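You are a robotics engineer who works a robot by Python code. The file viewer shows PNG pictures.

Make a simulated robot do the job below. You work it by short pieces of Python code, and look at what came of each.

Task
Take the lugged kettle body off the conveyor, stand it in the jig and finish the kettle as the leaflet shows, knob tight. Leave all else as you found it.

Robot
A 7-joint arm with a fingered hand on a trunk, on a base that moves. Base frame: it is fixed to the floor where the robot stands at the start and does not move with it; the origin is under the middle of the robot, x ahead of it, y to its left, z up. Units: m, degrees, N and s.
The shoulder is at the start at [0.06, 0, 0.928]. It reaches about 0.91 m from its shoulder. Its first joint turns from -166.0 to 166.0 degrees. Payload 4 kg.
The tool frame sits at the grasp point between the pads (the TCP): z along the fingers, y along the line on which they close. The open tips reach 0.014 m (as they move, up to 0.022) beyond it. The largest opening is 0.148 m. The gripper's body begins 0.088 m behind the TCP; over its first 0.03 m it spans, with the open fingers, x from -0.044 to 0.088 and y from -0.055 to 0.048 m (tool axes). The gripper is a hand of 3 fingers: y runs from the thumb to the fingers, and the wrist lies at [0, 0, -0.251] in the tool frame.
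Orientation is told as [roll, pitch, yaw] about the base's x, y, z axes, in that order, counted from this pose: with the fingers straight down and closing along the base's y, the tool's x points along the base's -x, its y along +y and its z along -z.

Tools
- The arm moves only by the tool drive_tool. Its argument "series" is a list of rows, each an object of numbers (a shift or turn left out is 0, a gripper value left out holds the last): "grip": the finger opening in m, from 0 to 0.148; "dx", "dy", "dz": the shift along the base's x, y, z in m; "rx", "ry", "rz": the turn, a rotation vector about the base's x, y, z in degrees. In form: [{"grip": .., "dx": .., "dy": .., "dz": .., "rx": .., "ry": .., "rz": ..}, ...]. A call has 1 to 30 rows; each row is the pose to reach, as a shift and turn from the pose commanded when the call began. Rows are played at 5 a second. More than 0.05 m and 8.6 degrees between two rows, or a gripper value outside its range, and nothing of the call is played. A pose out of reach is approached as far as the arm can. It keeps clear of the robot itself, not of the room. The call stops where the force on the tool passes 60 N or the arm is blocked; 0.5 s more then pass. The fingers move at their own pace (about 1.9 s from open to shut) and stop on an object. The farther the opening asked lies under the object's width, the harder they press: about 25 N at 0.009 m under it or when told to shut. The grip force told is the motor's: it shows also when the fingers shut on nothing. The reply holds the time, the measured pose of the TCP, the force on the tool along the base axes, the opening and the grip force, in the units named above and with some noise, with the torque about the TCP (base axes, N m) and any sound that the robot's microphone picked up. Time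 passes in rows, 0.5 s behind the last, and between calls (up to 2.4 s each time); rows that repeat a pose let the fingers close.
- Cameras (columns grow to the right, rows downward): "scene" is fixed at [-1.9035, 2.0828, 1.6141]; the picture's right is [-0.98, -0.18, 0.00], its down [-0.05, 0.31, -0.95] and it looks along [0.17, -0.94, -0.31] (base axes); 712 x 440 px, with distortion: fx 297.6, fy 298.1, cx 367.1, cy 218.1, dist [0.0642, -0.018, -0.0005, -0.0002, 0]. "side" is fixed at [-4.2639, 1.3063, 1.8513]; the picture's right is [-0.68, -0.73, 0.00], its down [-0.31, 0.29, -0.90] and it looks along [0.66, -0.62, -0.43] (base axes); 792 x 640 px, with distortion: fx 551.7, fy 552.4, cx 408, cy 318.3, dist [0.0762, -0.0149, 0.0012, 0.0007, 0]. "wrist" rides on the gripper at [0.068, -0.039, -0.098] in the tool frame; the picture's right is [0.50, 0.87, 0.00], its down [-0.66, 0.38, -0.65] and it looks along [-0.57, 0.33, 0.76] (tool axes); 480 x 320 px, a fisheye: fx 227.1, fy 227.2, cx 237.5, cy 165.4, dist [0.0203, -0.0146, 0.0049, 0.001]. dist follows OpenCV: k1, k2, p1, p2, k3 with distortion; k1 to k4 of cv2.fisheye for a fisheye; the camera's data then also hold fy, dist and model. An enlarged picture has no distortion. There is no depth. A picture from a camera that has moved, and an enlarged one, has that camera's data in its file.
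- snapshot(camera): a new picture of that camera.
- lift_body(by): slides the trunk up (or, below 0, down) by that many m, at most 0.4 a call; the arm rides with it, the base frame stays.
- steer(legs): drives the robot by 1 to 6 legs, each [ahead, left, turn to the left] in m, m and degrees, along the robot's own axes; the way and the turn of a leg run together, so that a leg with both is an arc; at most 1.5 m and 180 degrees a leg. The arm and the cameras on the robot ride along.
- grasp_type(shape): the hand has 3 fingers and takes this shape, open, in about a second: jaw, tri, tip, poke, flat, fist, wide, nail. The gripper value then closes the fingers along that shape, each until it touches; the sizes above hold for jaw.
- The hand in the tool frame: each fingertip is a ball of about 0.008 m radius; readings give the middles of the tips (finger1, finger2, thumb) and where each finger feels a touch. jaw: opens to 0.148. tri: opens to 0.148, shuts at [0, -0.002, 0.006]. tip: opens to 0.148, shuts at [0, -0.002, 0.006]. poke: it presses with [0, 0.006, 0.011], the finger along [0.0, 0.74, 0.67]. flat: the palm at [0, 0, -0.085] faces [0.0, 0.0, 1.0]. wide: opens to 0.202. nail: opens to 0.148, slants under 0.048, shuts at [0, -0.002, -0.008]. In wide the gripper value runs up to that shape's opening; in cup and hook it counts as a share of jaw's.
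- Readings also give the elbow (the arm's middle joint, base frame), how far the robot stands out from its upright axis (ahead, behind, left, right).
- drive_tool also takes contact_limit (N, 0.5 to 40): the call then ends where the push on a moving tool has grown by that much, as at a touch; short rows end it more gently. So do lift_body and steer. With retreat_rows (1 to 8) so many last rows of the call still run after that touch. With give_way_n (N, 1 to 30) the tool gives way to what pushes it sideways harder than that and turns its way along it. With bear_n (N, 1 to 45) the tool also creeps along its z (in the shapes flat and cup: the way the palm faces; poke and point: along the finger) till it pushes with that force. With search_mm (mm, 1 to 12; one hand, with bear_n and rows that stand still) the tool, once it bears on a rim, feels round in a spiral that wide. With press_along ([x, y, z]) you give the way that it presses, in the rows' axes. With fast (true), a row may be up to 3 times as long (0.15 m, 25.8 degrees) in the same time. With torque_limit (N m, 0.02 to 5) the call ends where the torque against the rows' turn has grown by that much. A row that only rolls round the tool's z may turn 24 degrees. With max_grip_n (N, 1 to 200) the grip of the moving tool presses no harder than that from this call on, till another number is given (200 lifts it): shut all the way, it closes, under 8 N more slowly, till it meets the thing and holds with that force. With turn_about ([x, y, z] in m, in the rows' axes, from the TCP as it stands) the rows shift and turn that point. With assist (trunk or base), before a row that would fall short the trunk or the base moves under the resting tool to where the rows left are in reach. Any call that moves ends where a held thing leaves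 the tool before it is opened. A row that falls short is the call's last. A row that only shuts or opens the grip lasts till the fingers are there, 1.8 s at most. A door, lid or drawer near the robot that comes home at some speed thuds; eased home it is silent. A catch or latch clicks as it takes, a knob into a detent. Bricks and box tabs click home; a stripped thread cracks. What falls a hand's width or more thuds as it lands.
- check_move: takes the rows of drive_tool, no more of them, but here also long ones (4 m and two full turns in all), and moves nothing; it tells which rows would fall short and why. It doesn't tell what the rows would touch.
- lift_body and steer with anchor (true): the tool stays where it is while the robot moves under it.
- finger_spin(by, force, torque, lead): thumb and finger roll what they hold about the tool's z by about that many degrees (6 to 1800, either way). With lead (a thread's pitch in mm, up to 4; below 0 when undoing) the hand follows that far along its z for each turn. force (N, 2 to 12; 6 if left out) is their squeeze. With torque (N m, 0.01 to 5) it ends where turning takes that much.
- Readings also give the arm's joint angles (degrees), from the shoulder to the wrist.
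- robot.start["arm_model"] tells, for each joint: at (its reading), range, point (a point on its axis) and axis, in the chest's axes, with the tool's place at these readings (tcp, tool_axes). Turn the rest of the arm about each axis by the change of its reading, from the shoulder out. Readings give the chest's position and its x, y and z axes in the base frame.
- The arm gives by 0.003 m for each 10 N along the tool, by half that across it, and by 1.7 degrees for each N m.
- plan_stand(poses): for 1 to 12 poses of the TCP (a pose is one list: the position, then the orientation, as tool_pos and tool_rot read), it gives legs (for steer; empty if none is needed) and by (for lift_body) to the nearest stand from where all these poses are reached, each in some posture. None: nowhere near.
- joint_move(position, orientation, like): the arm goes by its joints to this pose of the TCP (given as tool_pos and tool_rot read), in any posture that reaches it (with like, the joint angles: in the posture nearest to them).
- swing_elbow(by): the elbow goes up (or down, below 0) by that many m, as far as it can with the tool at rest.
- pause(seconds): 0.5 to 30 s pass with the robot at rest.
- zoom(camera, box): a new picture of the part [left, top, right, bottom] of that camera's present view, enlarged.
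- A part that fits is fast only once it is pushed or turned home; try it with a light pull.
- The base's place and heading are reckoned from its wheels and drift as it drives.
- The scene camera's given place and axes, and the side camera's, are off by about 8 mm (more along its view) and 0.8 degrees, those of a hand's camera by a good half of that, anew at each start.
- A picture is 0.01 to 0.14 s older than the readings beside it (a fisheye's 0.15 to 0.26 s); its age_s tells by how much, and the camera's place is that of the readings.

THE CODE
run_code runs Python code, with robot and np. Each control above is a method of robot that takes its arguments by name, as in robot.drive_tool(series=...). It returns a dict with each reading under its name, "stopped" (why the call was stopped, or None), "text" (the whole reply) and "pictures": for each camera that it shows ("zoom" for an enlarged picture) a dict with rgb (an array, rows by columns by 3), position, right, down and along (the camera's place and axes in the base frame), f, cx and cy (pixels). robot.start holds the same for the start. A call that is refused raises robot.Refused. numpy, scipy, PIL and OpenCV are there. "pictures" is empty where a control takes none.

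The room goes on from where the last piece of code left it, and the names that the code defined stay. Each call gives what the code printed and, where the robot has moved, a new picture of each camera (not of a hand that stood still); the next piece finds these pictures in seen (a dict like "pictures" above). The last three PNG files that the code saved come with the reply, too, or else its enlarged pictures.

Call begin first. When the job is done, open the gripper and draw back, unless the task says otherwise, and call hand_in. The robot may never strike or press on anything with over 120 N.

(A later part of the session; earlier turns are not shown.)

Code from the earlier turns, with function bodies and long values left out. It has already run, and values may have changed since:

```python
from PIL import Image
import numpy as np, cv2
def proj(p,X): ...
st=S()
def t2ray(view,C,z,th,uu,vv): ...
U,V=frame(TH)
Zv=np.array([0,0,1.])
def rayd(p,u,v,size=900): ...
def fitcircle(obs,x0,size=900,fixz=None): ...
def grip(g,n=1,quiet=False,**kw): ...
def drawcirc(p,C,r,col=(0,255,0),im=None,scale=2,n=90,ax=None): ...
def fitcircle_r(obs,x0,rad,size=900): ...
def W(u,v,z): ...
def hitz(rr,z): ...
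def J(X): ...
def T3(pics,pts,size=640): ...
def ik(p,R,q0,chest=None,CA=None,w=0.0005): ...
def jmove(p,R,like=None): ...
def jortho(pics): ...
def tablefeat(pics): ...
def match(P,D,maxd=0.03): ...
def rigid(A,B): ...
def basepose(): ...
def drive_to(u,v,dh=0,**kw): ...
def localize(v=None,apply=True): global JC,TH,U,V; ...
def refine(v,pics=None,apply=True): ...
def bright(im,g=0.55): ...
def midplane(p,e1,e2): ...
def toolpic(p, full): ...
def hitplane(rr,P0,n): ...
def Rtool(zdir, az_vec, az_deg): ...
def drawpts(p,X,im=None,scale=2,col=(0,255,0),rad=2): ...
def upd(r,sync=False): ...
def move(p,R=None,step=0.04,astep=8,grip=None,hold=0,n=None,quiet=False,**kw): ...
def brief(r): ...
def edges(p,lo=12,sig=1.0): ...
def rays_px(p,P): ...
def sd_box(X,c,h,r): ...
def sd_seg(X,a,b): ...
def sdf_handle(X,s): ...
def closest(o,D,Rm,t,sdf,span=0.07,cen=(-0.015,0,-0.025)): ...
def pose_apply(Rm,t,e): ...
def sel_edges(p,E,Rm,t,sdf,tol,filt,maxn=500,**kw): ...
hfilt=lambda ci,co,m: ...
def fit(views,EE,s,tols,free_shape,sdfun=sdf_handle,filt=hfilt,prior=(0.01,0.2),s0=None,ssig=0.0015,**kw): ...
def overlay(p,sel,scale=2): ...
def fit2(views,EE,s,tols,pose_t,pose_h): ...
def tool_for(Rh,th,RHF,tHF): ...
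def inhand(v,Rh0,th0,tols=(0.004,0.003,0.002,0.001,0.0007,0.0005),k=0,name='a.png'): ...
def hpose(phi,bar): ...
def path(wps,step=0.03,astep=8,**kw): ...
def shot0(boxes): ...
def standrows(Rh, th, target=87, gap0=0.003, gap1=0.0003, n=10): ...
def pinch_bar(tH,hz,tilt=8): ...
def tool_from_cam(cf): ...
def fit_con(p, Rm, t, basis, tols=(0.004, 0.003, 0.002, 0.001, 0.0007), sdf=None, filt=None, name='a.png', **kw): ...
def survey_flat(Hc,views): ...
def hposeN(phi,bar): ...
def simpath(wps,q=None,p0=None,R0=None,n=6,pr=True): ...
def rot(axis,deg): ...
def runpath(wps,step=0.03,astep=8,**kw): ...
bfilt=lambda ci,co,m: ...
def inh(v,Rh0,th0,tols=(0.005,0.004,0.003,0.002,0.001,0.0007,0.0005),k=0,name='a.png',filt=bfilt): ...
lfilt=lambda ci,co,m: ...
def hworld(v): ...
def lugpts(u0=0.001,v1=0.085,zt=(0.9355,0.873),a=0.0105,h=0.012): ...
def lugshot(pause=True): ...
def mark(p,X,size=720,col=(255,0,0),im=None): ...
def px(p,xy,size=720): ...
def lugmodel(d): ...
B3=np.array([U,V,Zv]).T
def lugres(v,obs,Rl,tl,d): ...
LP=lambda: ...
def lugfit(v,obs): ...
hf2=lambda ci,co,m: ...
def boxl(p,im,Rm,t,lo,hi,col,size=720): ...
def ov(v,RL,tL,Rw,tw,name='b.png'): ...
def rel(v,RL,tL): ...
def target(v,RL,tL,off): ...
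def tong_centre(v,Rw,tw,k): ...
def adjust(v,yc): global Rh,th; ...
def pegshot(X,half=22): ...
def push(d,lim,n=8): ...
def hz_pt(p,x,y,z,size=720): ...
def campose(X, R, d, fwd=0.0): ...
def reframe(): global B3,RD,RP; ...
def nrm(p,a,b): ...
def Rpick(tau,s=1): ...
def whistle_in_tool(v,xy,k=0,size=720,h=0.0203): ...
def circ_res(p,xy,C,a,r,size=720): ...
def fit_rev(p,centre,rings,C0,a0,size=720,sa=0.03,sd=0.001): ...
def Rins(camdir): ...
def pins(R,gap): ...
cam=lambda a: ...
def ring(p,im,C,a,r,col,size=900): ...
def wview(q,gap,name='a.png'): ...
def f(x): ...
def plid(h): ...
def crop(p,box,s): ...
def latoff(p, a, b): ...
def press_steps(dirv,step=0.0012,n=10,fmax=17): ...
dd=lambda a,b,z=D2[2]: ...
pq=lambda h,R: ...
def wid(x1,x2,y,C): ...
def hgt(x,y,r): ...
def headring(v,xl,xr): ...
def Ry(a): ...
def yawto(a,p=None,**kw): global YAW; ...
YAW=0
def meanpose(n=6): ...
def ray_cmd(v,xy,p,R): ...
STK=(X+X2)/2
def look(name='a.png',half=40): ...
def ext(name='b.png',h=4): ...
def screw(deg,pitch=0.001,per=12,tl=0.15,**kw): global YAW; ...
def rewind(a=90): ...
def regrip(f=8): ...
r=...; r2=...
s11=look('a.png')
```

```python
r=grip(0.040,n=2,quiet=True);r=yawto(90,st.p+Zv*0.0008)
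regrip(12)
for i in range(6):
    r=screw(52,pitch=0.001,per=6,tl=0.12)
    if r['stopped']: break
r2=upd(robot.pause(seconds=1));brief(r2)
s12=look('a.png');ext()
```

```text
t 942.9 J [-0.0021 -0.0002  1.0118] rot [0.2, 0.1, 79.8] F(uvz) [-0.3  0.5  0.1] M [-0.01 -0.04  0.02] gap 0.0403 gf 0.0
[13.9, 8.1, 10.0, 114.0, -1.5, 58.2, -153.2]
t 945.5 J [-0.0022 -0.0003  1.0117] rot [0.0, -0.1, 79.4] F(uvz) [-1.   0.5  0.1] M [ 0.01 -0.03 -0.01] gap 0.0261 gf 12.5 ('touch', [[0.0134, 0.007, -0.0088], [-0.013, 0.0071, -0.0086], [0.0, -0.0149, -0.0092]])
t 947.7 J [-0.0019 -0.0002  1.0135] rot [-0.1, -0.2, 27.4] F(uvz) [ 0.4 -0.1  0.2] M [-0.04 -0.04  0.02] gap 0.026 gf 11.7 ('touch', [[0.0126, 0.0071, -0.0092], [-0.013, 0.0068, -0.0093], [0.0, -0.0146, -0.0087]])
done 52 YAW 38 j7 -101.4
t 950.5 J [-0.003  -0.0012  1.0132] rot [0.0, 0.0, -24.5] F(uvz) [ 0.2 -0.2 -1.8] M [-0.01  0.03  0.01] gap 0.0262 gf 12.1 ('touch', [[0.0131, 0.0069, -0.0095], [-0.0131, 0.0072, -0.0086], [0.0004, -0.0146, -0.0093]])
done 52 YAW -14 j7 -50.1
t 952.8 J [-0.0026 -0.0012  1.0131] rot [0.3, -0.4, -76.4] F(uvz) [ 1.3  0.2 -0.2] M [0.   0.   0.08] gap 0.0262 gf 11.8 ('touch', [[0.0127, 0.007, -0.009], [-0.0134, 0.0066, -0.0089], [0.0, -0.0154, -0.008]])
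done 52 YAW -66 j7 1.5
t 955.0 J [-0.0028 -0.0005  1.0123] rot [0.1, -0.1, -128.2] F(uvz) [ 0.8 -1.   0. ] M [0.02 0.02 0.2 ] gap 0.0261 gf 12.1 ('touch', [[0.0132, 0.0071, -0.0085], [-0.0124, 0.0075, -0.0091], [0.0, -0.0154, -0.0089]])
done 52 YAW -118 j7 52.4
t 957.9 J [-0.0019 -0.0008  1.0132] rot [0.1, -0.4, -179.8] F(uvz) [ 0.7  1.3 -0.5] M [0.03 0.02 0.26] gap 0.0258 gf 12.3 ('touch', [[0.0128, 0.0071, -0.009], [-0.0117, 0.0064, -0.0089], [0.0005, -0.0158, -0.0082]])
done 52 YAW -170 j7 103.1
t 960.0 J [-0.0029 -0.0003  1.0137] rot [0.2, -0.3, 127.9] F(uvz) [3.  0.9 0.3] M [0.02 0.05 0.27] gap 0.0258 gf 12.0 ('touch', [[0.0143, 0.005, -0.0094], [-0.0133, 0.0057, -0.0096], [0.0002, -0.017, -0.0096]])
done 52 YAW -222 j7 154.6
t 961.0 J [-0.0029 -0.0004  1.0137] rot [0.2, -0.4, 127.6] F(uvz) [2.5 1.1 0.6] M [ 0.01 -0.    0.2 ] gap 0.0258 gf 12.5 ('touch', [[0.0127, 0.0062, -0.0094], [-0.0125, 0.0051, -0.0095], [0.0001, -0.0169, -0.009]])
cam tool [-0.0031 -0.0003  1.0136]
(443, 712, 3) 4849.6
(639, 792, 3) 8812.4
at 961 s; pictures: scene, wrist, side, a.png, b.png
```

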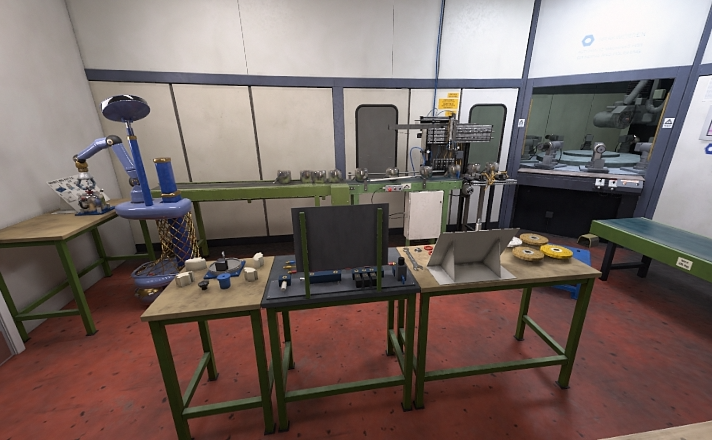

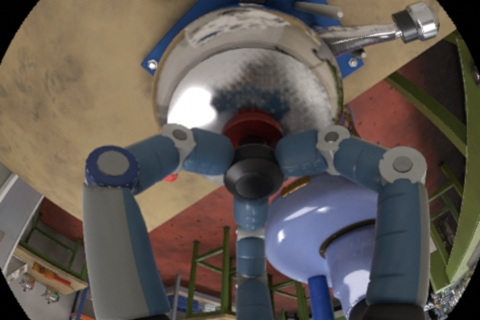

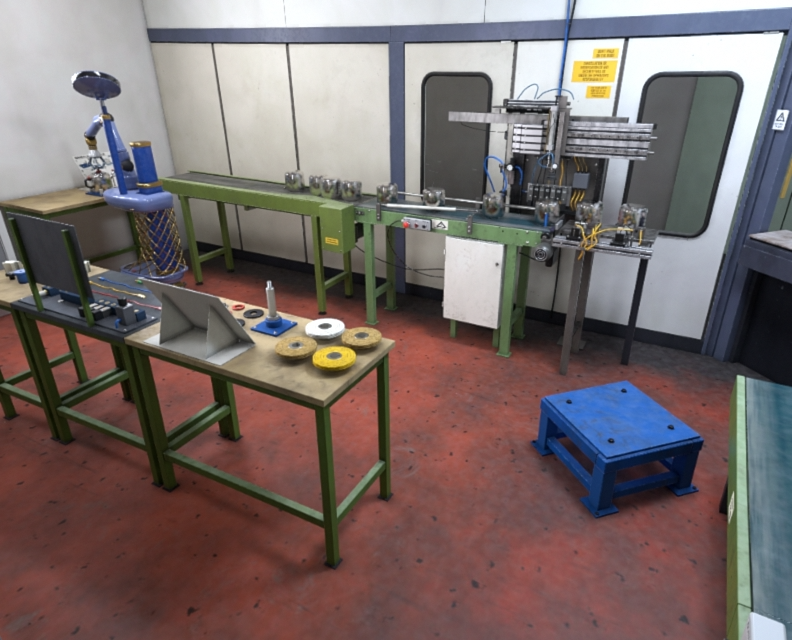

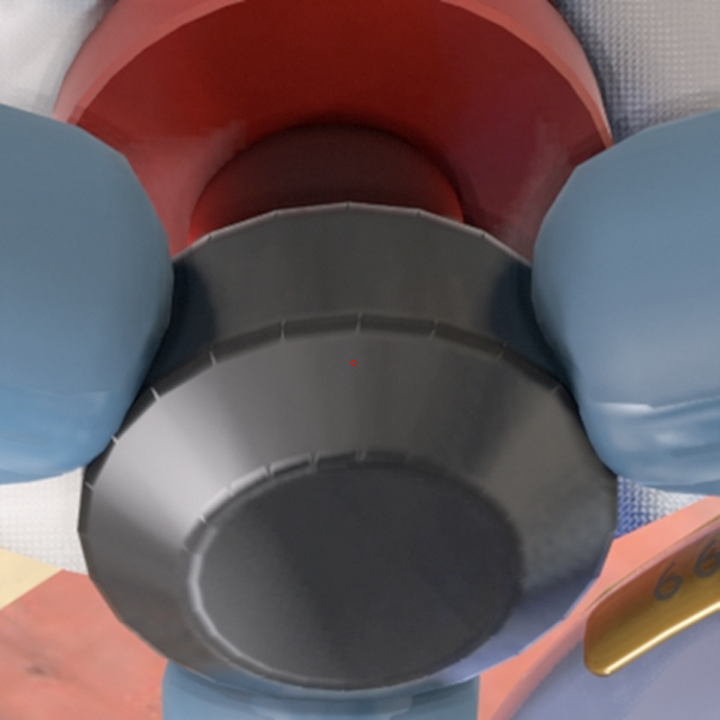

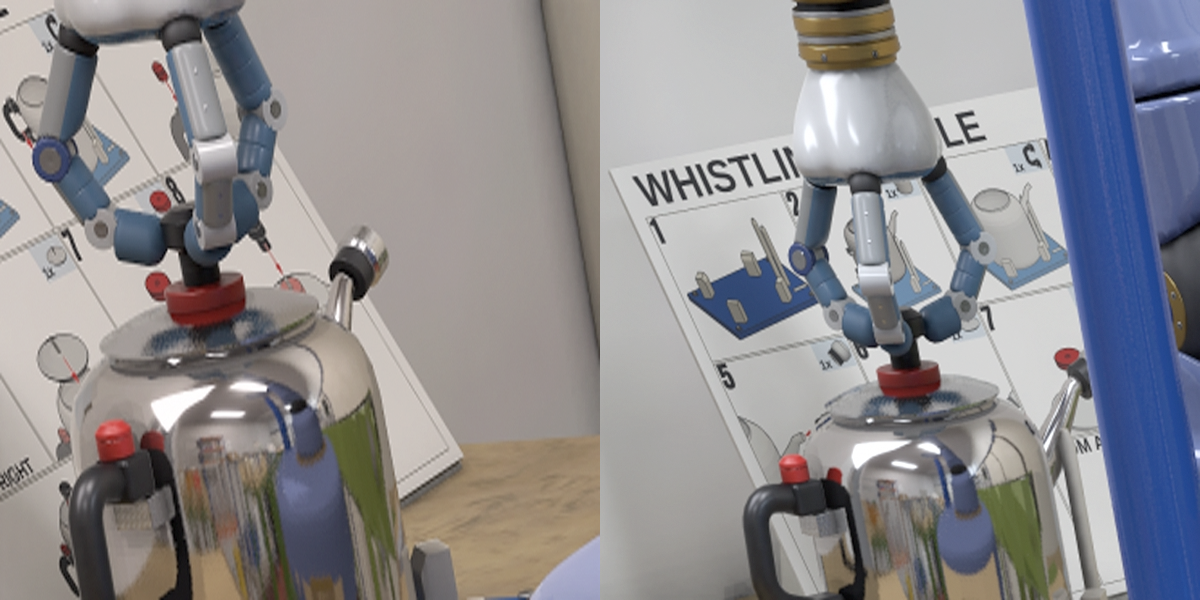

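```python
r=grip(0.042,n=2,quiet=True)
s13=look('c.png')
r=yawto(0)
s14=look('a.png');ext()
```

```text
cam tool [-0.0024 -0.0001  1.0122]
t 968.3 J [-0.0027 -0.0012  1.0126] rot [0.1, -0.1, -10.5] F(uvz) [-0.3 -0.4 -0.4] M [-0.03 -0.01  0.01] gap 0.0416 gf 0.0
[7.2, 7.7, 2.8, 114.4, -0.4, 57.7, -64.1]
cam tool [-0.0038 -0.0013  1.0131]
(443, 712, 3) 4849.6
(639, 792, 3) 8812.4
at 969 s; pictures: scene, wrist, side, c.png, a.png, b.png
```

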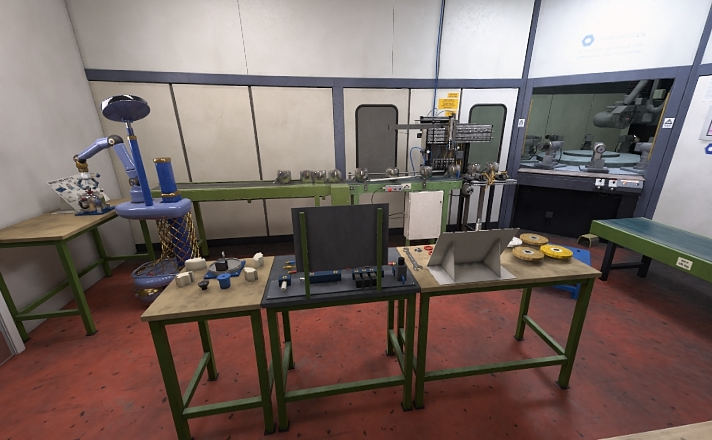

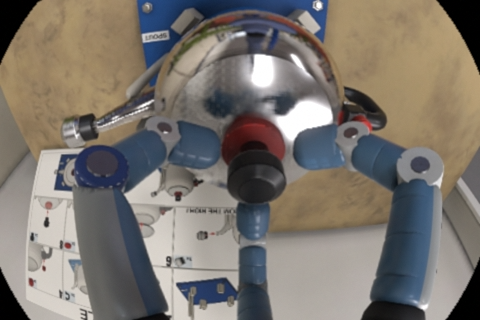

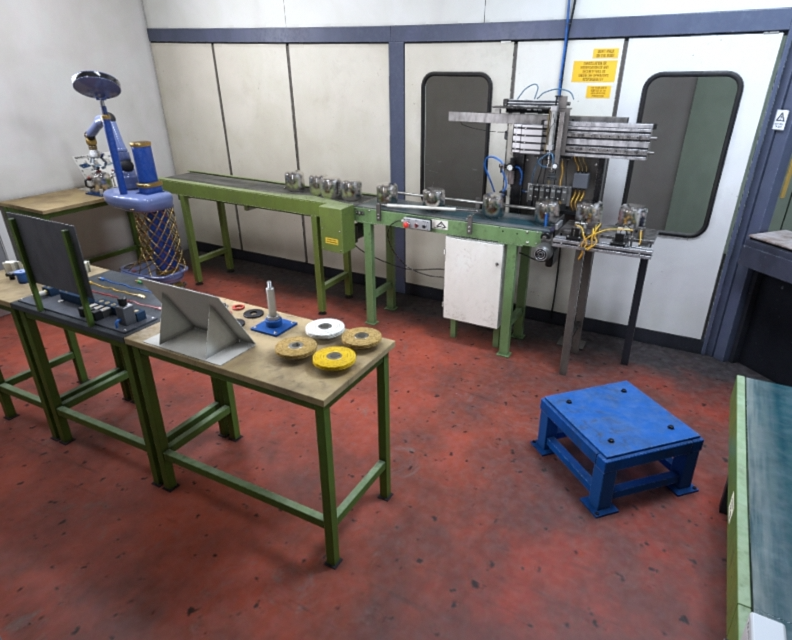

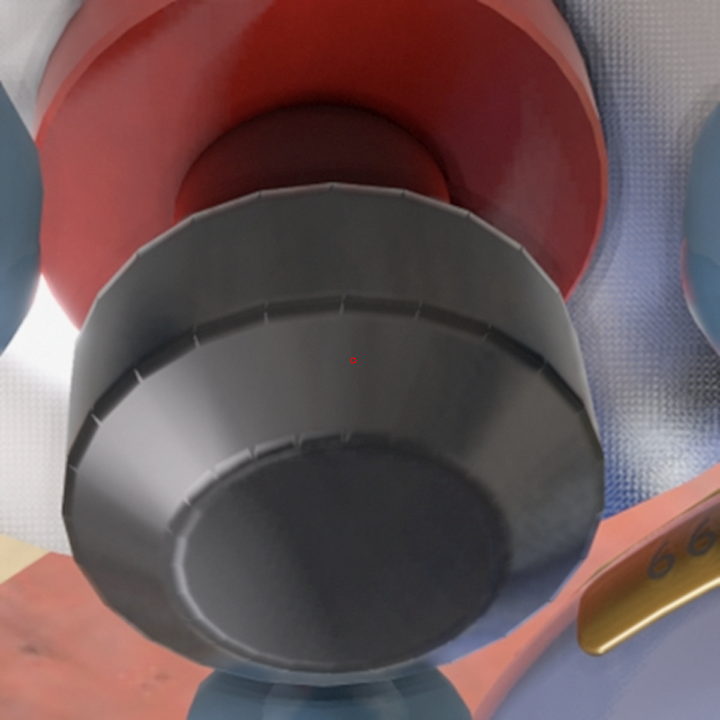

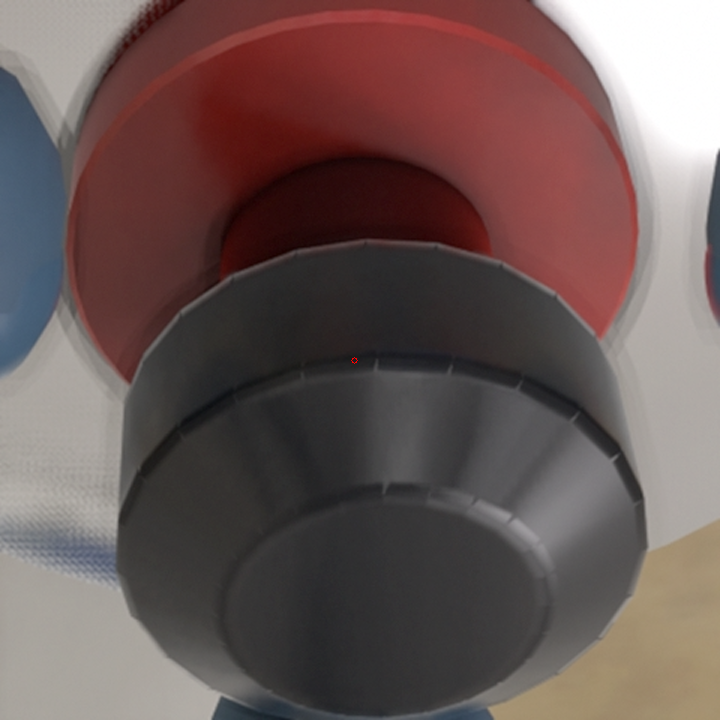

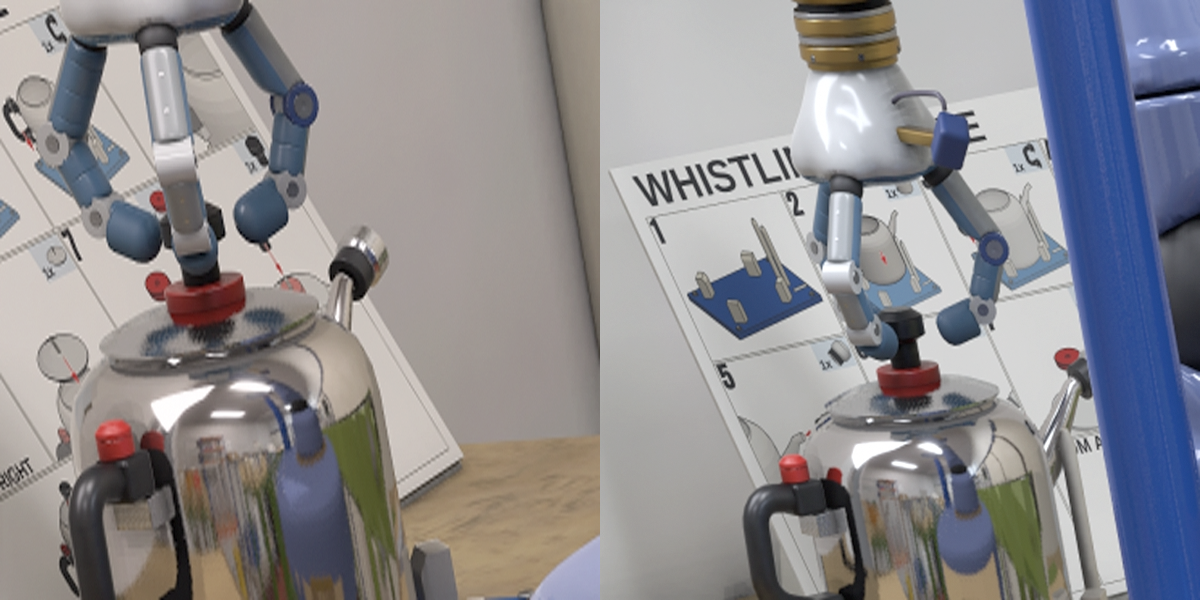

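```python
hr=headring(s14,(117,545),(647,525));print(hr)
corr=st.R@np.array([hr[0]-0.0004,hr[1]+0.0005,0]);print(corr@B3)
r=move(st.p+corr,st.R,n=1,hold=2)
r=grip(0.0,n=3,max_grip_n=12,quiet=True);r=grip(0.0,n=3,max_grip_n=24,quiet=True);r=upd(robot.pause(seconds=1));brief(r)
r=press_steps(-Zv,0.0007,3,fmax=3.5)
def mz(n=6):
    M=[];F=[]
    for i in range(n):
        r=robot.pause(seconds=0.5);M.append(r['moment']);F.append(r['mean force'])
    st.last=r;return np.round(np.mean(M,0)@B3,3),np.round(np.mean(F,0)@B3,1),r['grasp_force'],r['tool_rot'][2]
BOX=[215,140,295,220]
def tick():
    v=shot0([BOX]);return cv2.resize(bright(v['cz'][0]['rgb'],0.6),(720,720),interpolation=cv2.INTER_CUBIC)[60:260]
strips=[tick()];print(0,mz(3))
def tstep(d):
    global YAW
    r=robot.drive_tool(series=[dict(rz=-d/2),dict(rz=-d),dict(rz=-d)]);st.last=r;YAW-=d;st.R=Ry(YAW)
    h=[l for l in r['text'].split('\n') if 'heard' in l or 'sound' in l]
    m=mz(4);print(YAW,m,h,r['stopped']);strips.append(tick());return m[0][2],h
for i in range(4):
    t,h=tstep(3)
    if t>0.36 or h: break
Image.fromarray(np.vstack(strips)).save('a.png');ext()
```

```text
[-0.0015  0.0021 -0.0124]
[0.0029 0.0013 0.    ]
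t 969.5 J [-0.0008  0.0002  1.0124] rot [0.1, -0.2, -10.7] F(uvz) [ 0.6 -0.1 -0.3] M [ 0.01 -0.03 -0.01] gap 0.0416 gf 0.1
t 974.3 J [ 0.0002 -0.0001  1.0124] rot [0.1, -0.2, -10.8] F(uvz) [ 0.1  0.  -0.1] M [-0.01 -0.01 -0.03] gap 0.025 gf 24.1 ('touch', [[0.0119, 0.0073, -0.0083], [-0.012, 0.0073, -0.009], [-0.0013, -0.0161, -0.0095]])
[-0.0001 -0.0014  1.0124] [0. 0. 0.] 24.3 0.025 [] None
[-0.0001 -0.0014  1.0124] [-0.2 -0.1 -0.3] 24.0 0.025 [] None
[0.0003 0.0003 1.0127] [-0.4 -1.  -0.1] 24.6 0.0254 [] None
0 (array([ 0.009, -0.014, -0.013]), array([-0.7, -1.1,  0. ]), 24.6, -10.8)
-3 (array([-0.005,  0.002,  0.075]), array([ 0.3, -1.9,  0.9]), 24.0, -13.1) [] None
-6 (array([-0.022,  0.021,  0.202]), array([ 1.9, -0.7,  0.9]), 24.4, -16.3) [] None
-9 (array([-0.005,  0.007,  0.19 ]), array([ 0.6, -0.8,  0.8]), 23.6, -18.9) [] None
-12 (array([ 0.01 , -0.001,  0.202]), array([ 2.3, -1.2,  0.6]), 24.4, -22.0) [] None
(443, 712, 3) 4849.6
(639, 792, 3) 8812.4
at 990 s; pictures: scene, wrist, side, a.png, b.png
```

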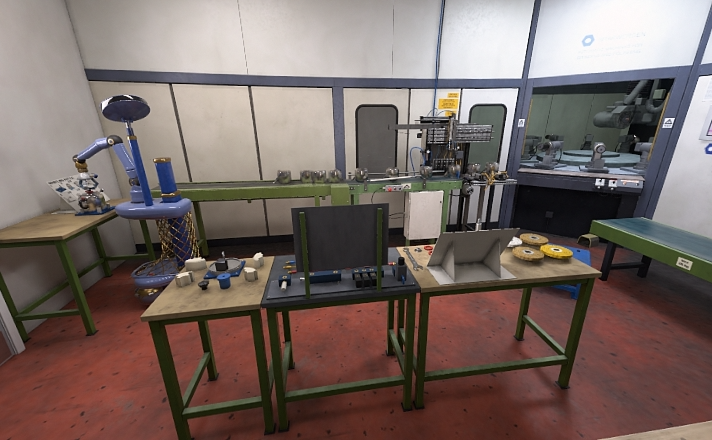

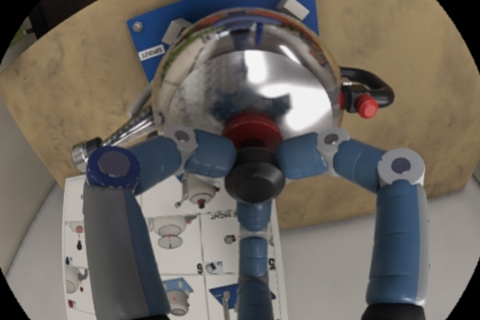

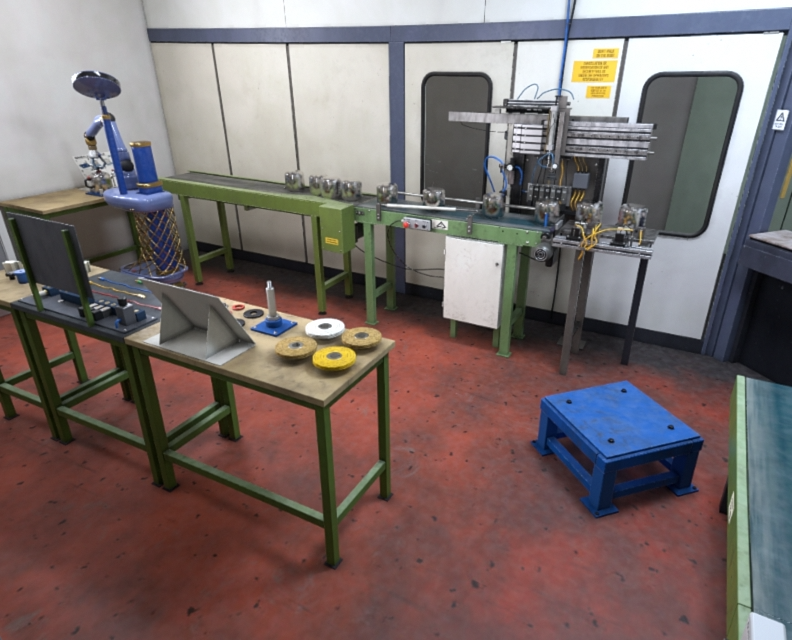

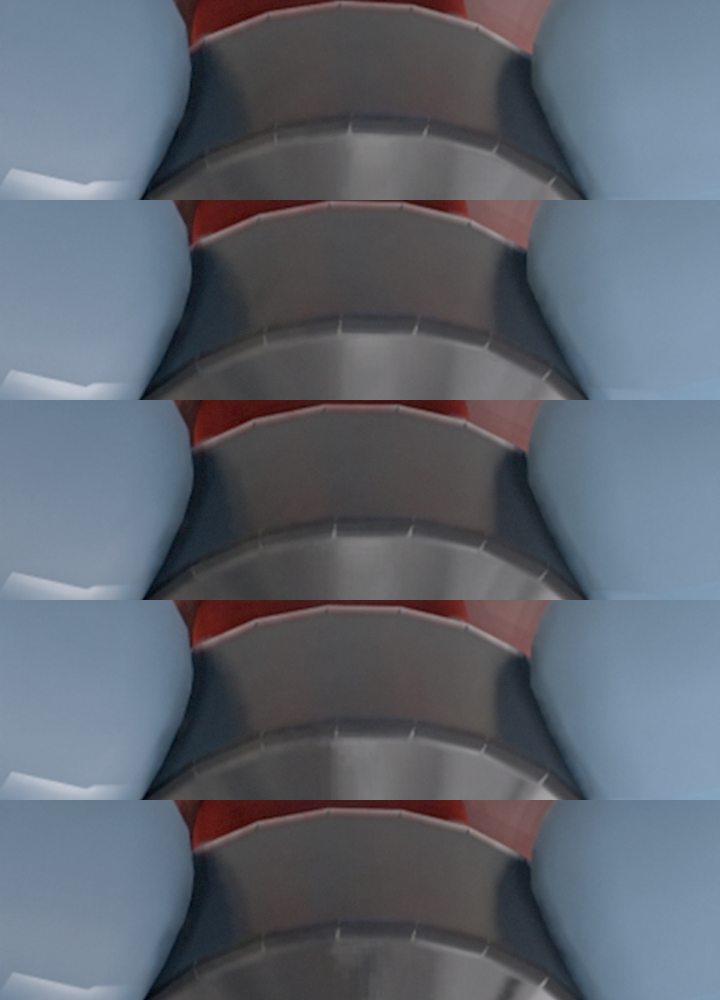

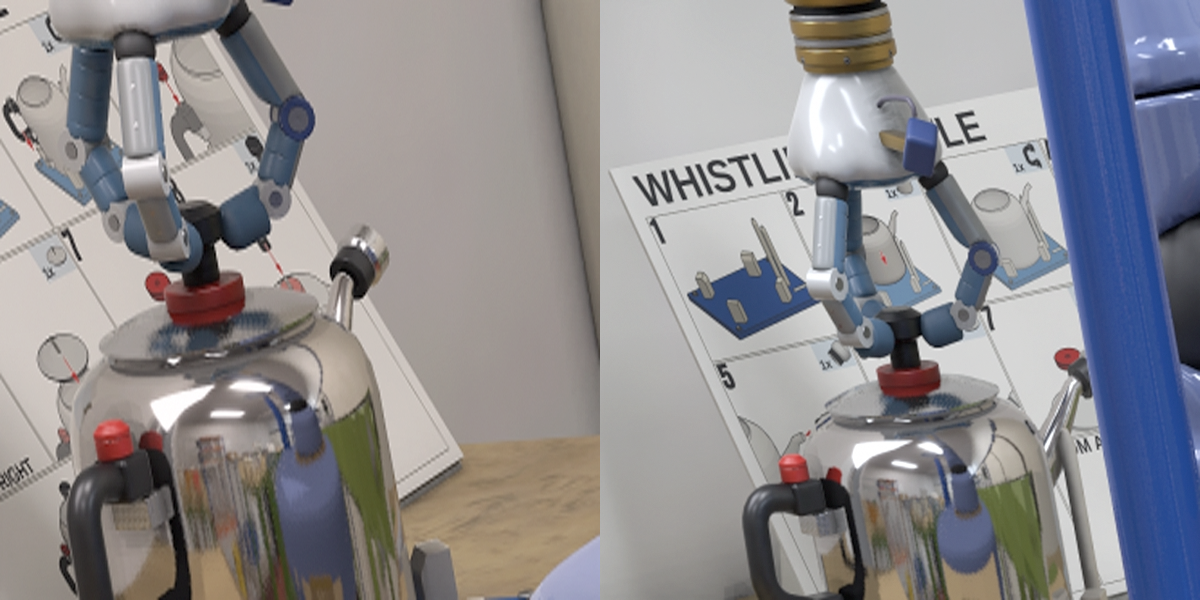

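```python
def topview(v,z,half=0.06,res=900,C=None):
    C=STK if C is None else C
    g=np.linspace(-half,half,res);uu,vv=np.meshgrid(g,g,indexing='ij')
    X=np.array([C[0],C[1],z])+(-uu)[...,None]*U+(-vv)[...,None]*V
    out=np.zeros((res,res,3),np.uint8)
    for p in v['cz']:
        c=proj(p,X.reshape(-1,3)).reshape(res,res,2).astype(np.float32)
        im=cv2.remap(p['rgb'],c[...,0],c[...,1],cv2.INTER_CUBIC)
        ok=(c[...,0]>=0)&(c[...,1]>=0)&(c[...,0]<p['rgb'].shape[1]-1)&(c[...,1]<p['rgb'].shape[0]-1)
        out[ok]=im[ok]
    return out
LB=[[x,y,x+80,y+80] for x in(175,250) for y in (45,115)]
t0=shot0(LB)
Image.fromarray(topview(t0,0.991)).save('a.png')
a=cv2.resize(s11['cz'][0]['rgb'][:160,320:],(640,640),interpolation=cv2.INTER_CUBIC);b=cv2.resize(s12['cz'][0]['rgb'][:160,320:],(640,640),interpolation=cv2.INTER_CUBIC)
Image.fromarray(np.hstack([a,b])).save('b.png')
```

```text
at 990 s; pictures: a.png, b.png
```

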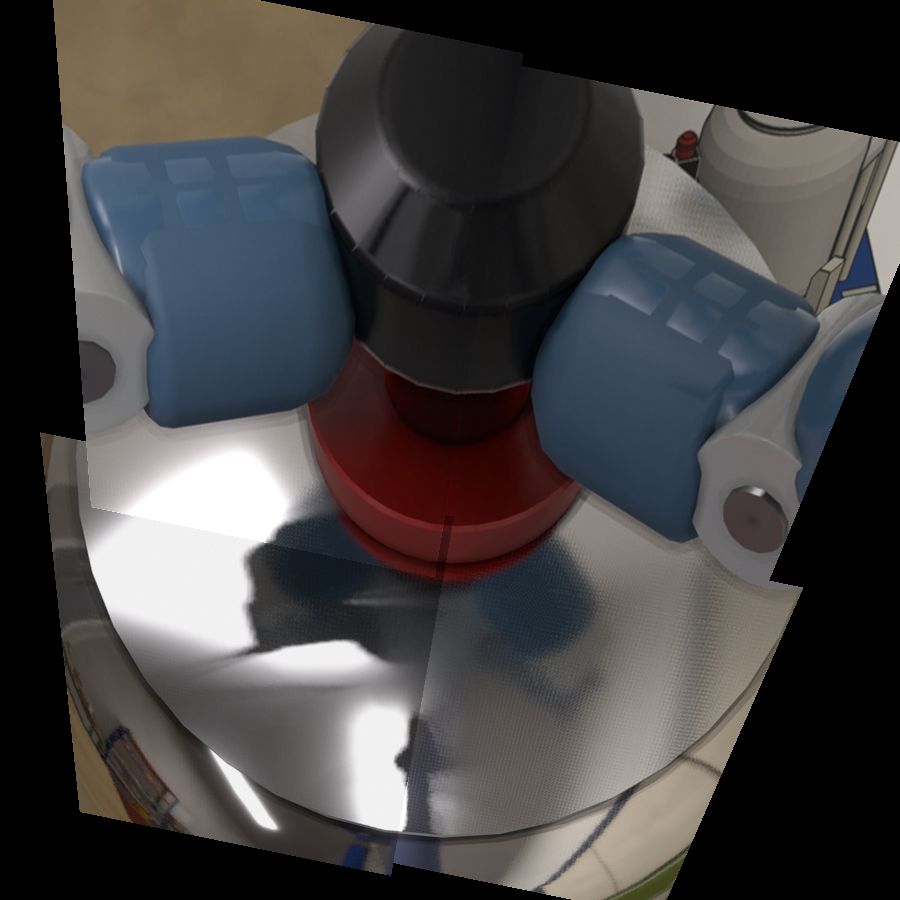

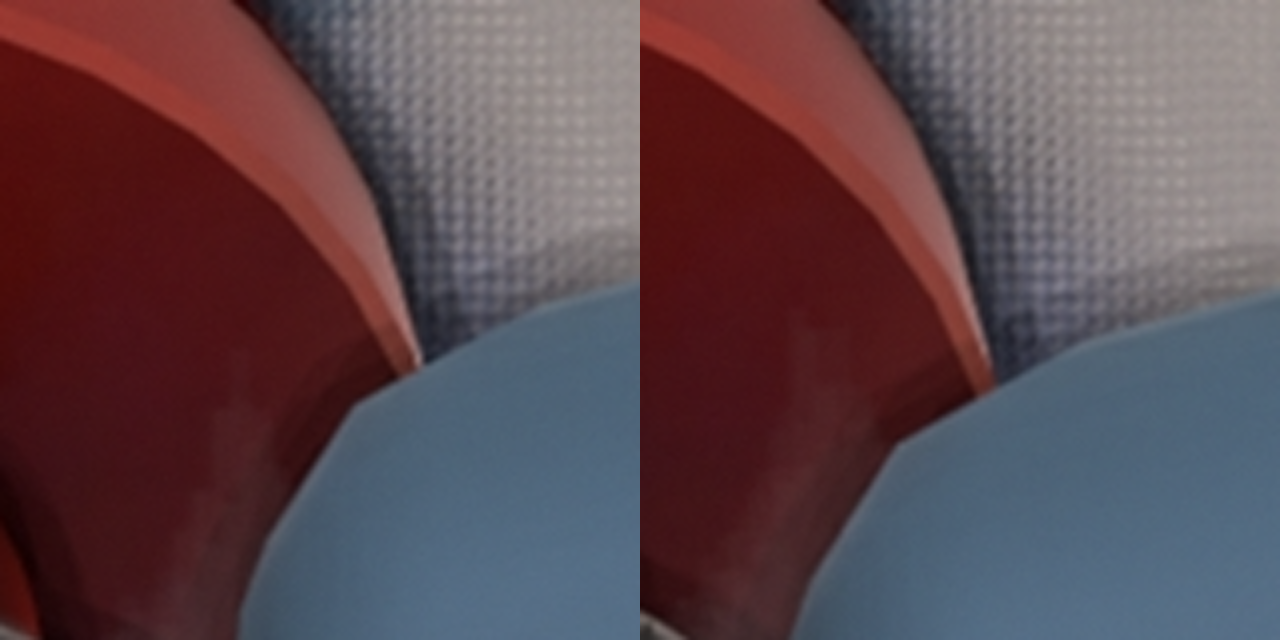

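```python
t,h=tstep(5.5)
t1=shot0(LB)
def polar(v,z,r0,r1,a0,a1,C,w=1400,h=220):
    aa=np.radians(np.linspace(a0,a1,w));rr=np.linspace(r0,r1,h)
    A,Rr=np.meshgrid(aa,rr)
    X=np.array([C[0],C[1],z])+(Rr*np.cos(A))[...,None]*U+(Rr*np.sin(A))[...,None]*V
    out=np.zeros((h,w,3),np.uint8)
    for p in v['cz']:
        c=proj(p,X.reshape(-1,3)).reshape(h,w,2).astype(np.float32)
        im=cv2.remap(p['rgb'],c[...,0],c[...,1],cv2.INTER_CUBIC)
        ok=(c[...,0]>=0)&(c[...,1]>=0)&(c[...,0]<p['rgb'].shape[1]-1)&(c[...,1]<p['rgb'].shape[0]-1)
        out[ok]=im[ok]
    return out
ims=[polar(v,0.991,0.048,0.056,110,230,STK) for v in(t0,t1)]+[polar(v,1.000,0.015,0.023,110,230,STK+0.003*U) for v in(t0,t1)]
Image.fromarray(np.vstack(ims)).save('a.png')
```

```text
-17.5 (array([0.01 , 0.012, 0.212]), array([ 0.7, -1. ,  1.2]), 24.4, -27.4) [] None
at 993 s; pictures: scene, wrist, side, a.png
```

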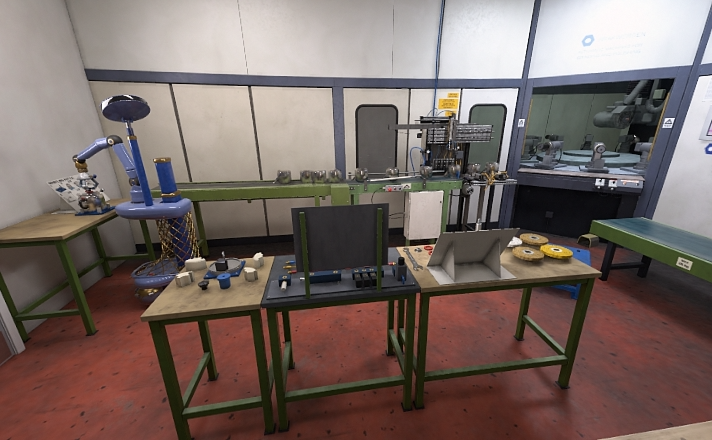

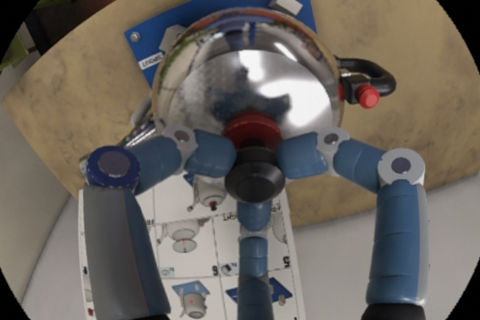

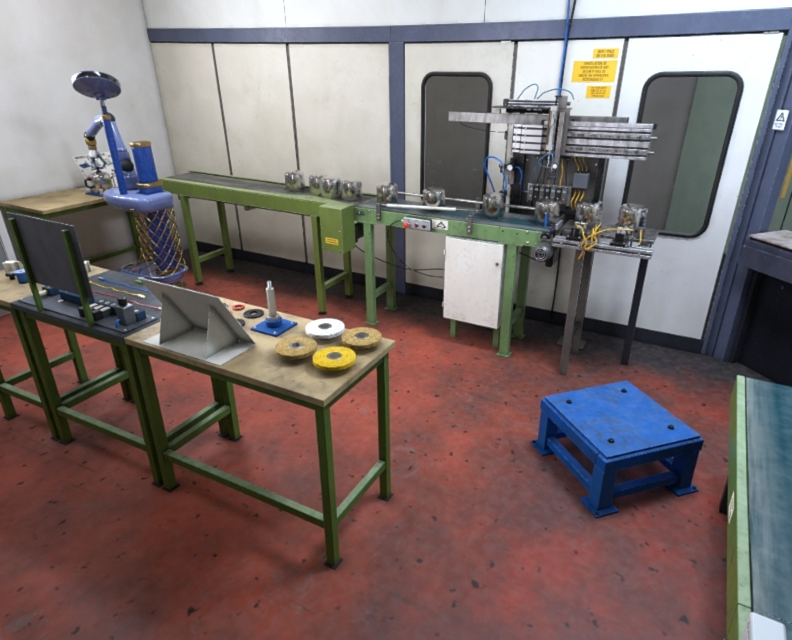

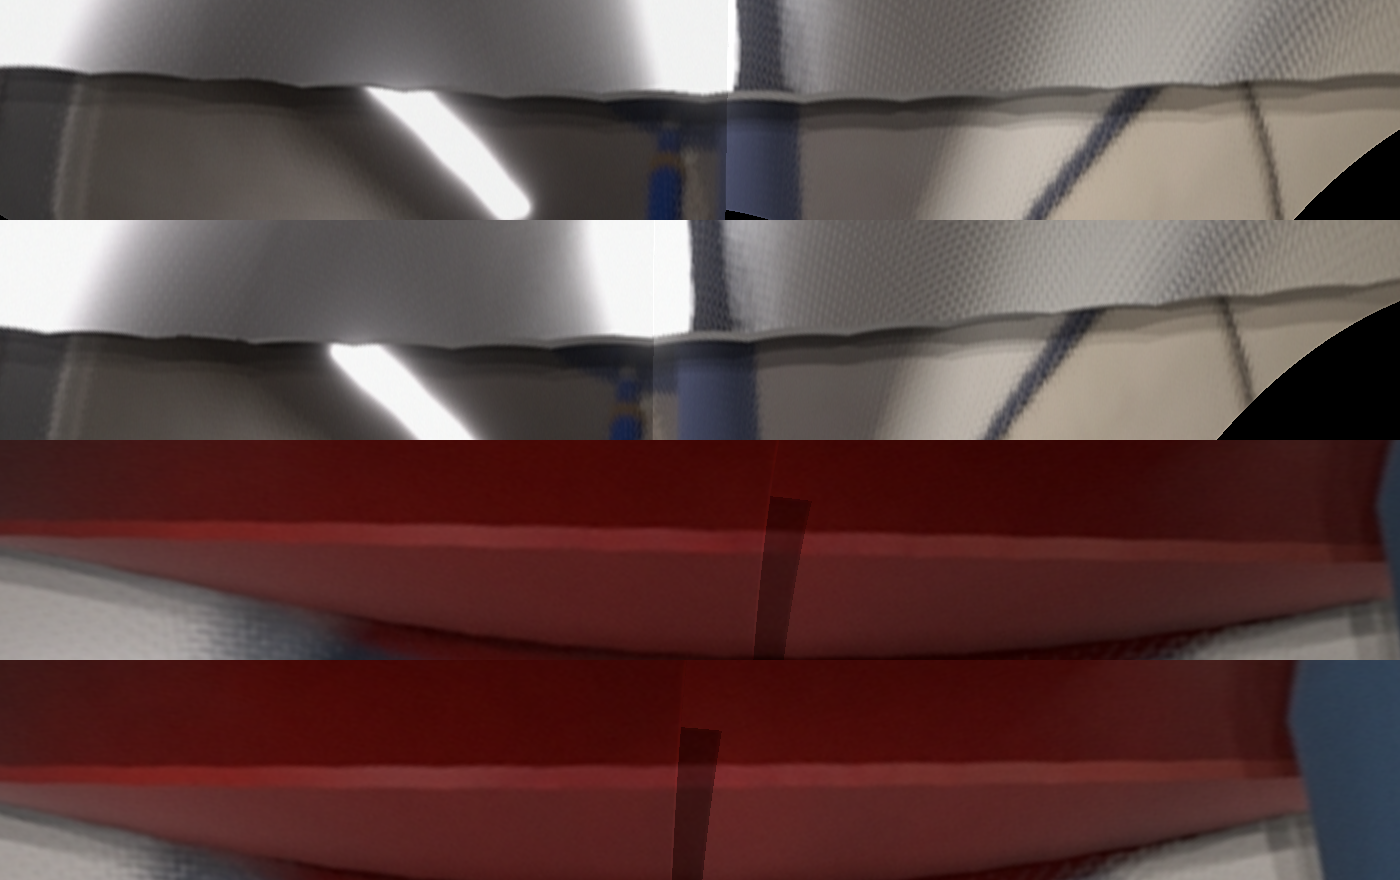

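```python
def toolpolar(v,zt,r0,r1,a0,a1,C=(0,0),w=1400,h=200):
    aa=np.radians(np.linspace(a0,a1,w));rr=np.linspace(r0,r1,h)
    A,Rr=np.meshgrid(aa,rr)
    X=np.stack([C[0]+Rr*np.cos(A),C[1]+Rr*np.sin(A),zt+0*A],-1)
    out=np.zeros((h,w,3),np.uint8)
    for p in v['cz']:
        p=toolpic(p,v['cf'])
        c=proj(p,X.reshape(-1,3)).reshape(h,w,2).astype(np.float32)
        im=cv2.remap(p['rgb'],c[...,0],c[...,1],cv2.INTER_CUBIC)
        ok=(c[...,0]>=0)&(c[...,1]>=0)&(c[...,0]<p['rgb'].shape[1]-1)&(c[...,1]<p['rgb'].shape[0]-1)
        out[ok]=im[ok]
    return out
TS=[t0,t1]
for i in range(3):
    t,h=tstep(3);TS.append(shot0(LB))
    if t>0.36 or h: break
ims=[toolpolar(v,0.0215,0.0485,0.0535,-75,15) for v in TS]
Image.fromarray(np.vstack(ims)).save('a.png')
Image.fromarray(np.vstack(strips[-5:])).save('b.png')
```

```text
-20.5 (array([0.005, 0.014, 0.178]), array([ 2.5, -1.2,  0.4]), 24.8, -30.5) [] None
-23.5 (array([0.007, 0.019, 0.212]), array([ 2.3, -1. ,  0.5]), 23.6, -33.6) [] None
-26.5 (array([0.004, 0.004, 0.195]), array([ 2.5, -1.1,  0.7]), 24.4, -36.5) [] None
at 1001 s; pictures: scene, wrist, side, a.png, b.png
```

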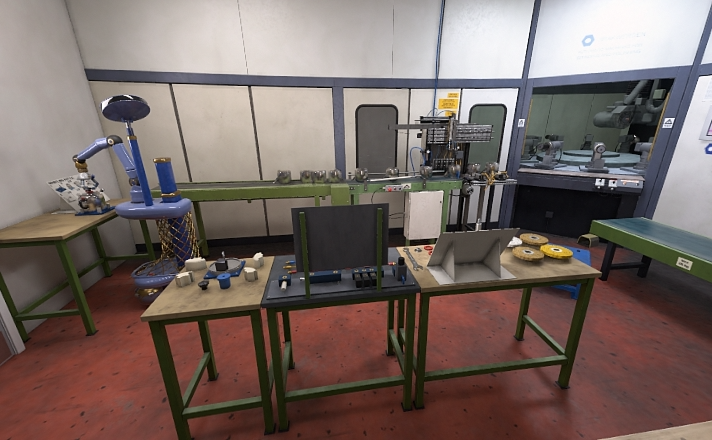

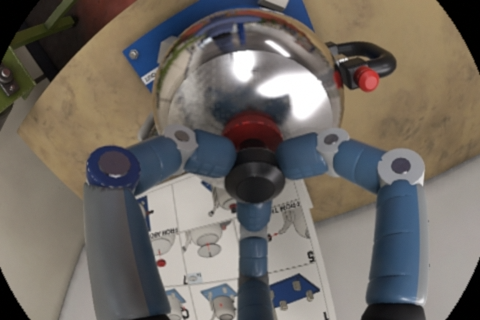

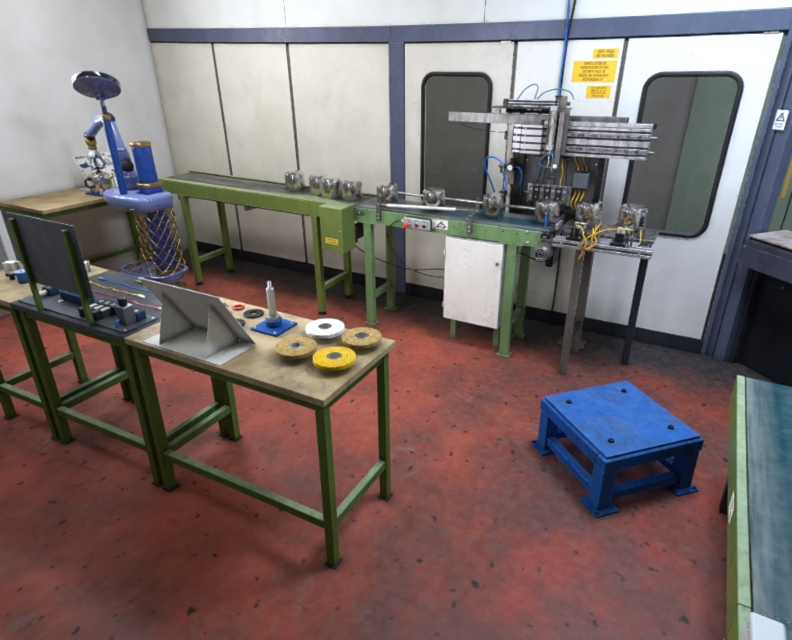

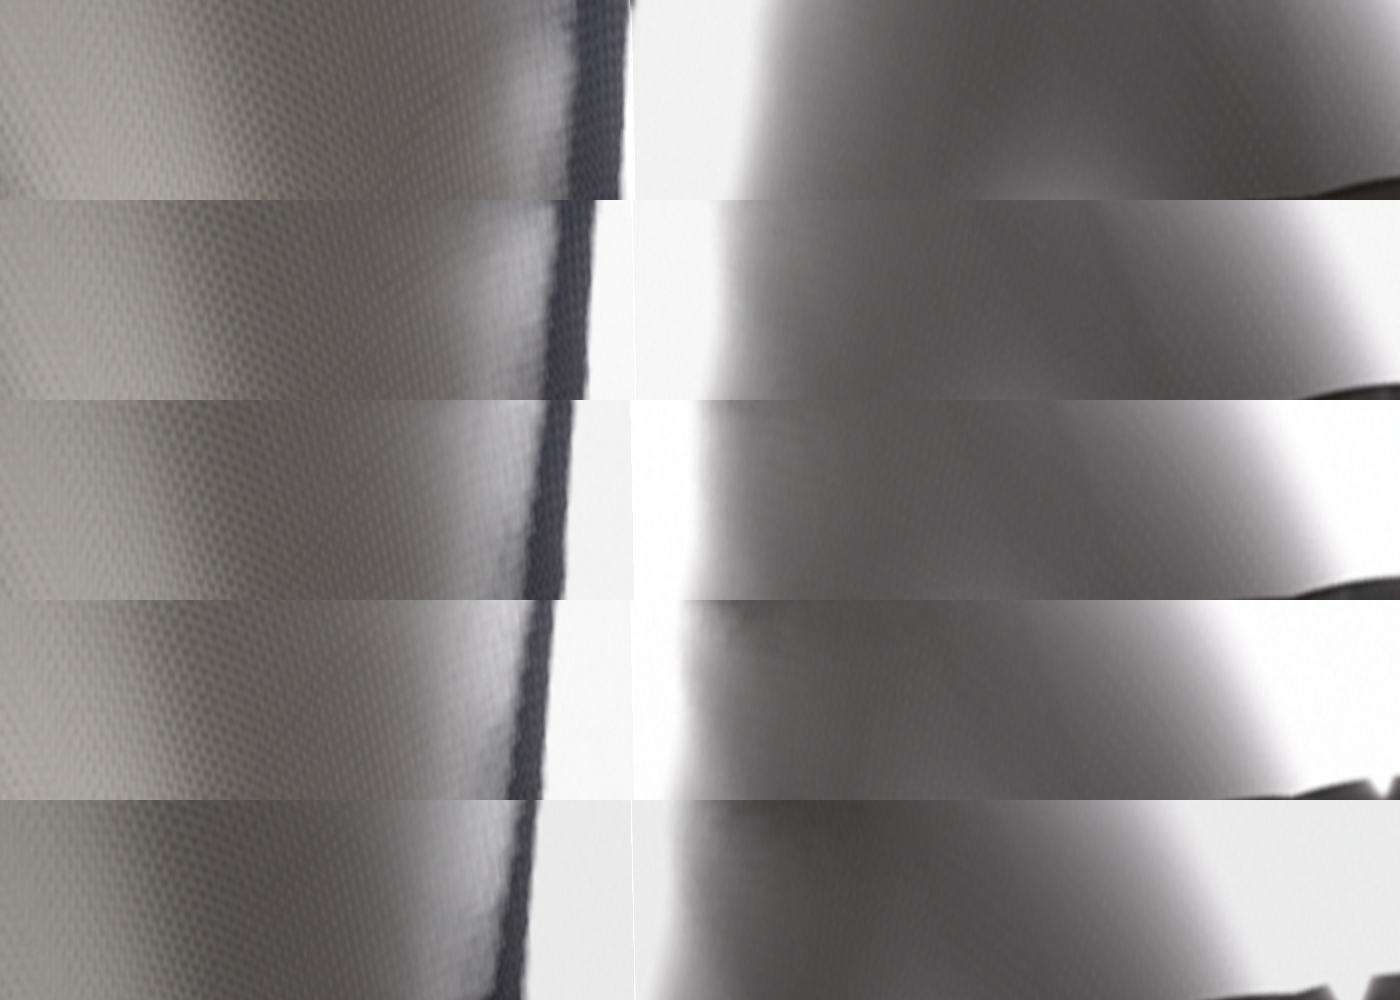

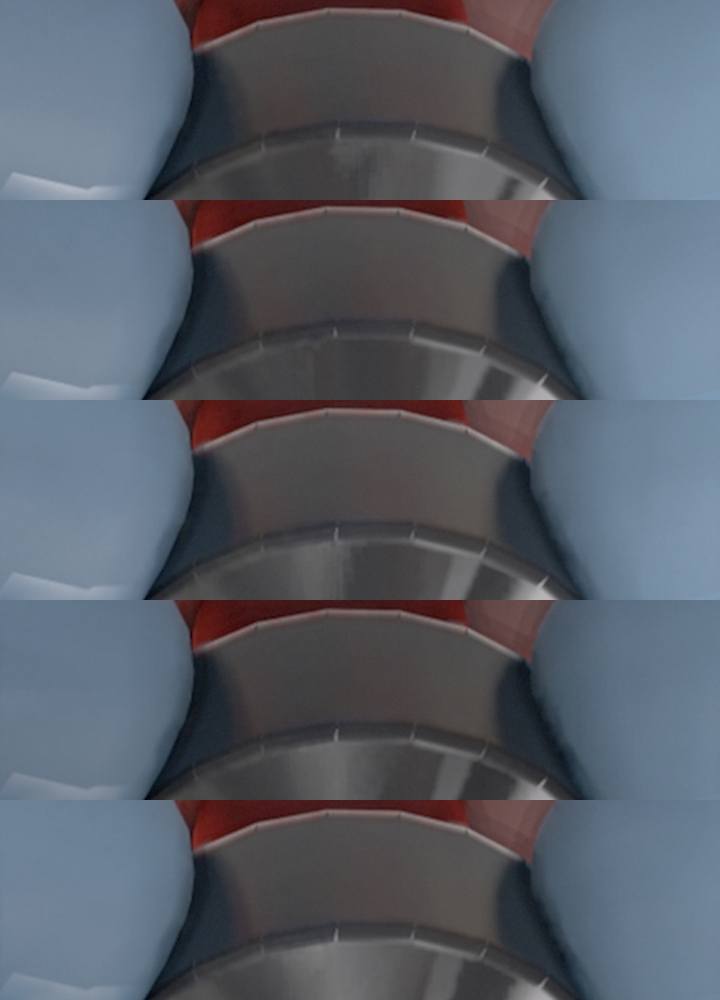

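```python
ims=[toolpolar(v,0.0215,0.0525,0.0565,-85,25) for v in TS]
Image.fromarray(np.vstack([bright(i,0.7) for i in ims])).save('a.png')
ims=[toolpolar(v,0.0128,0.0175,0.0215,-85,25) for v in TS]
Image.fromarray(np.vstack([bright(i,0.6) for i in ims])).save('b.png')
```

```text
at 1001 s; pictures: a.png, b.png
```

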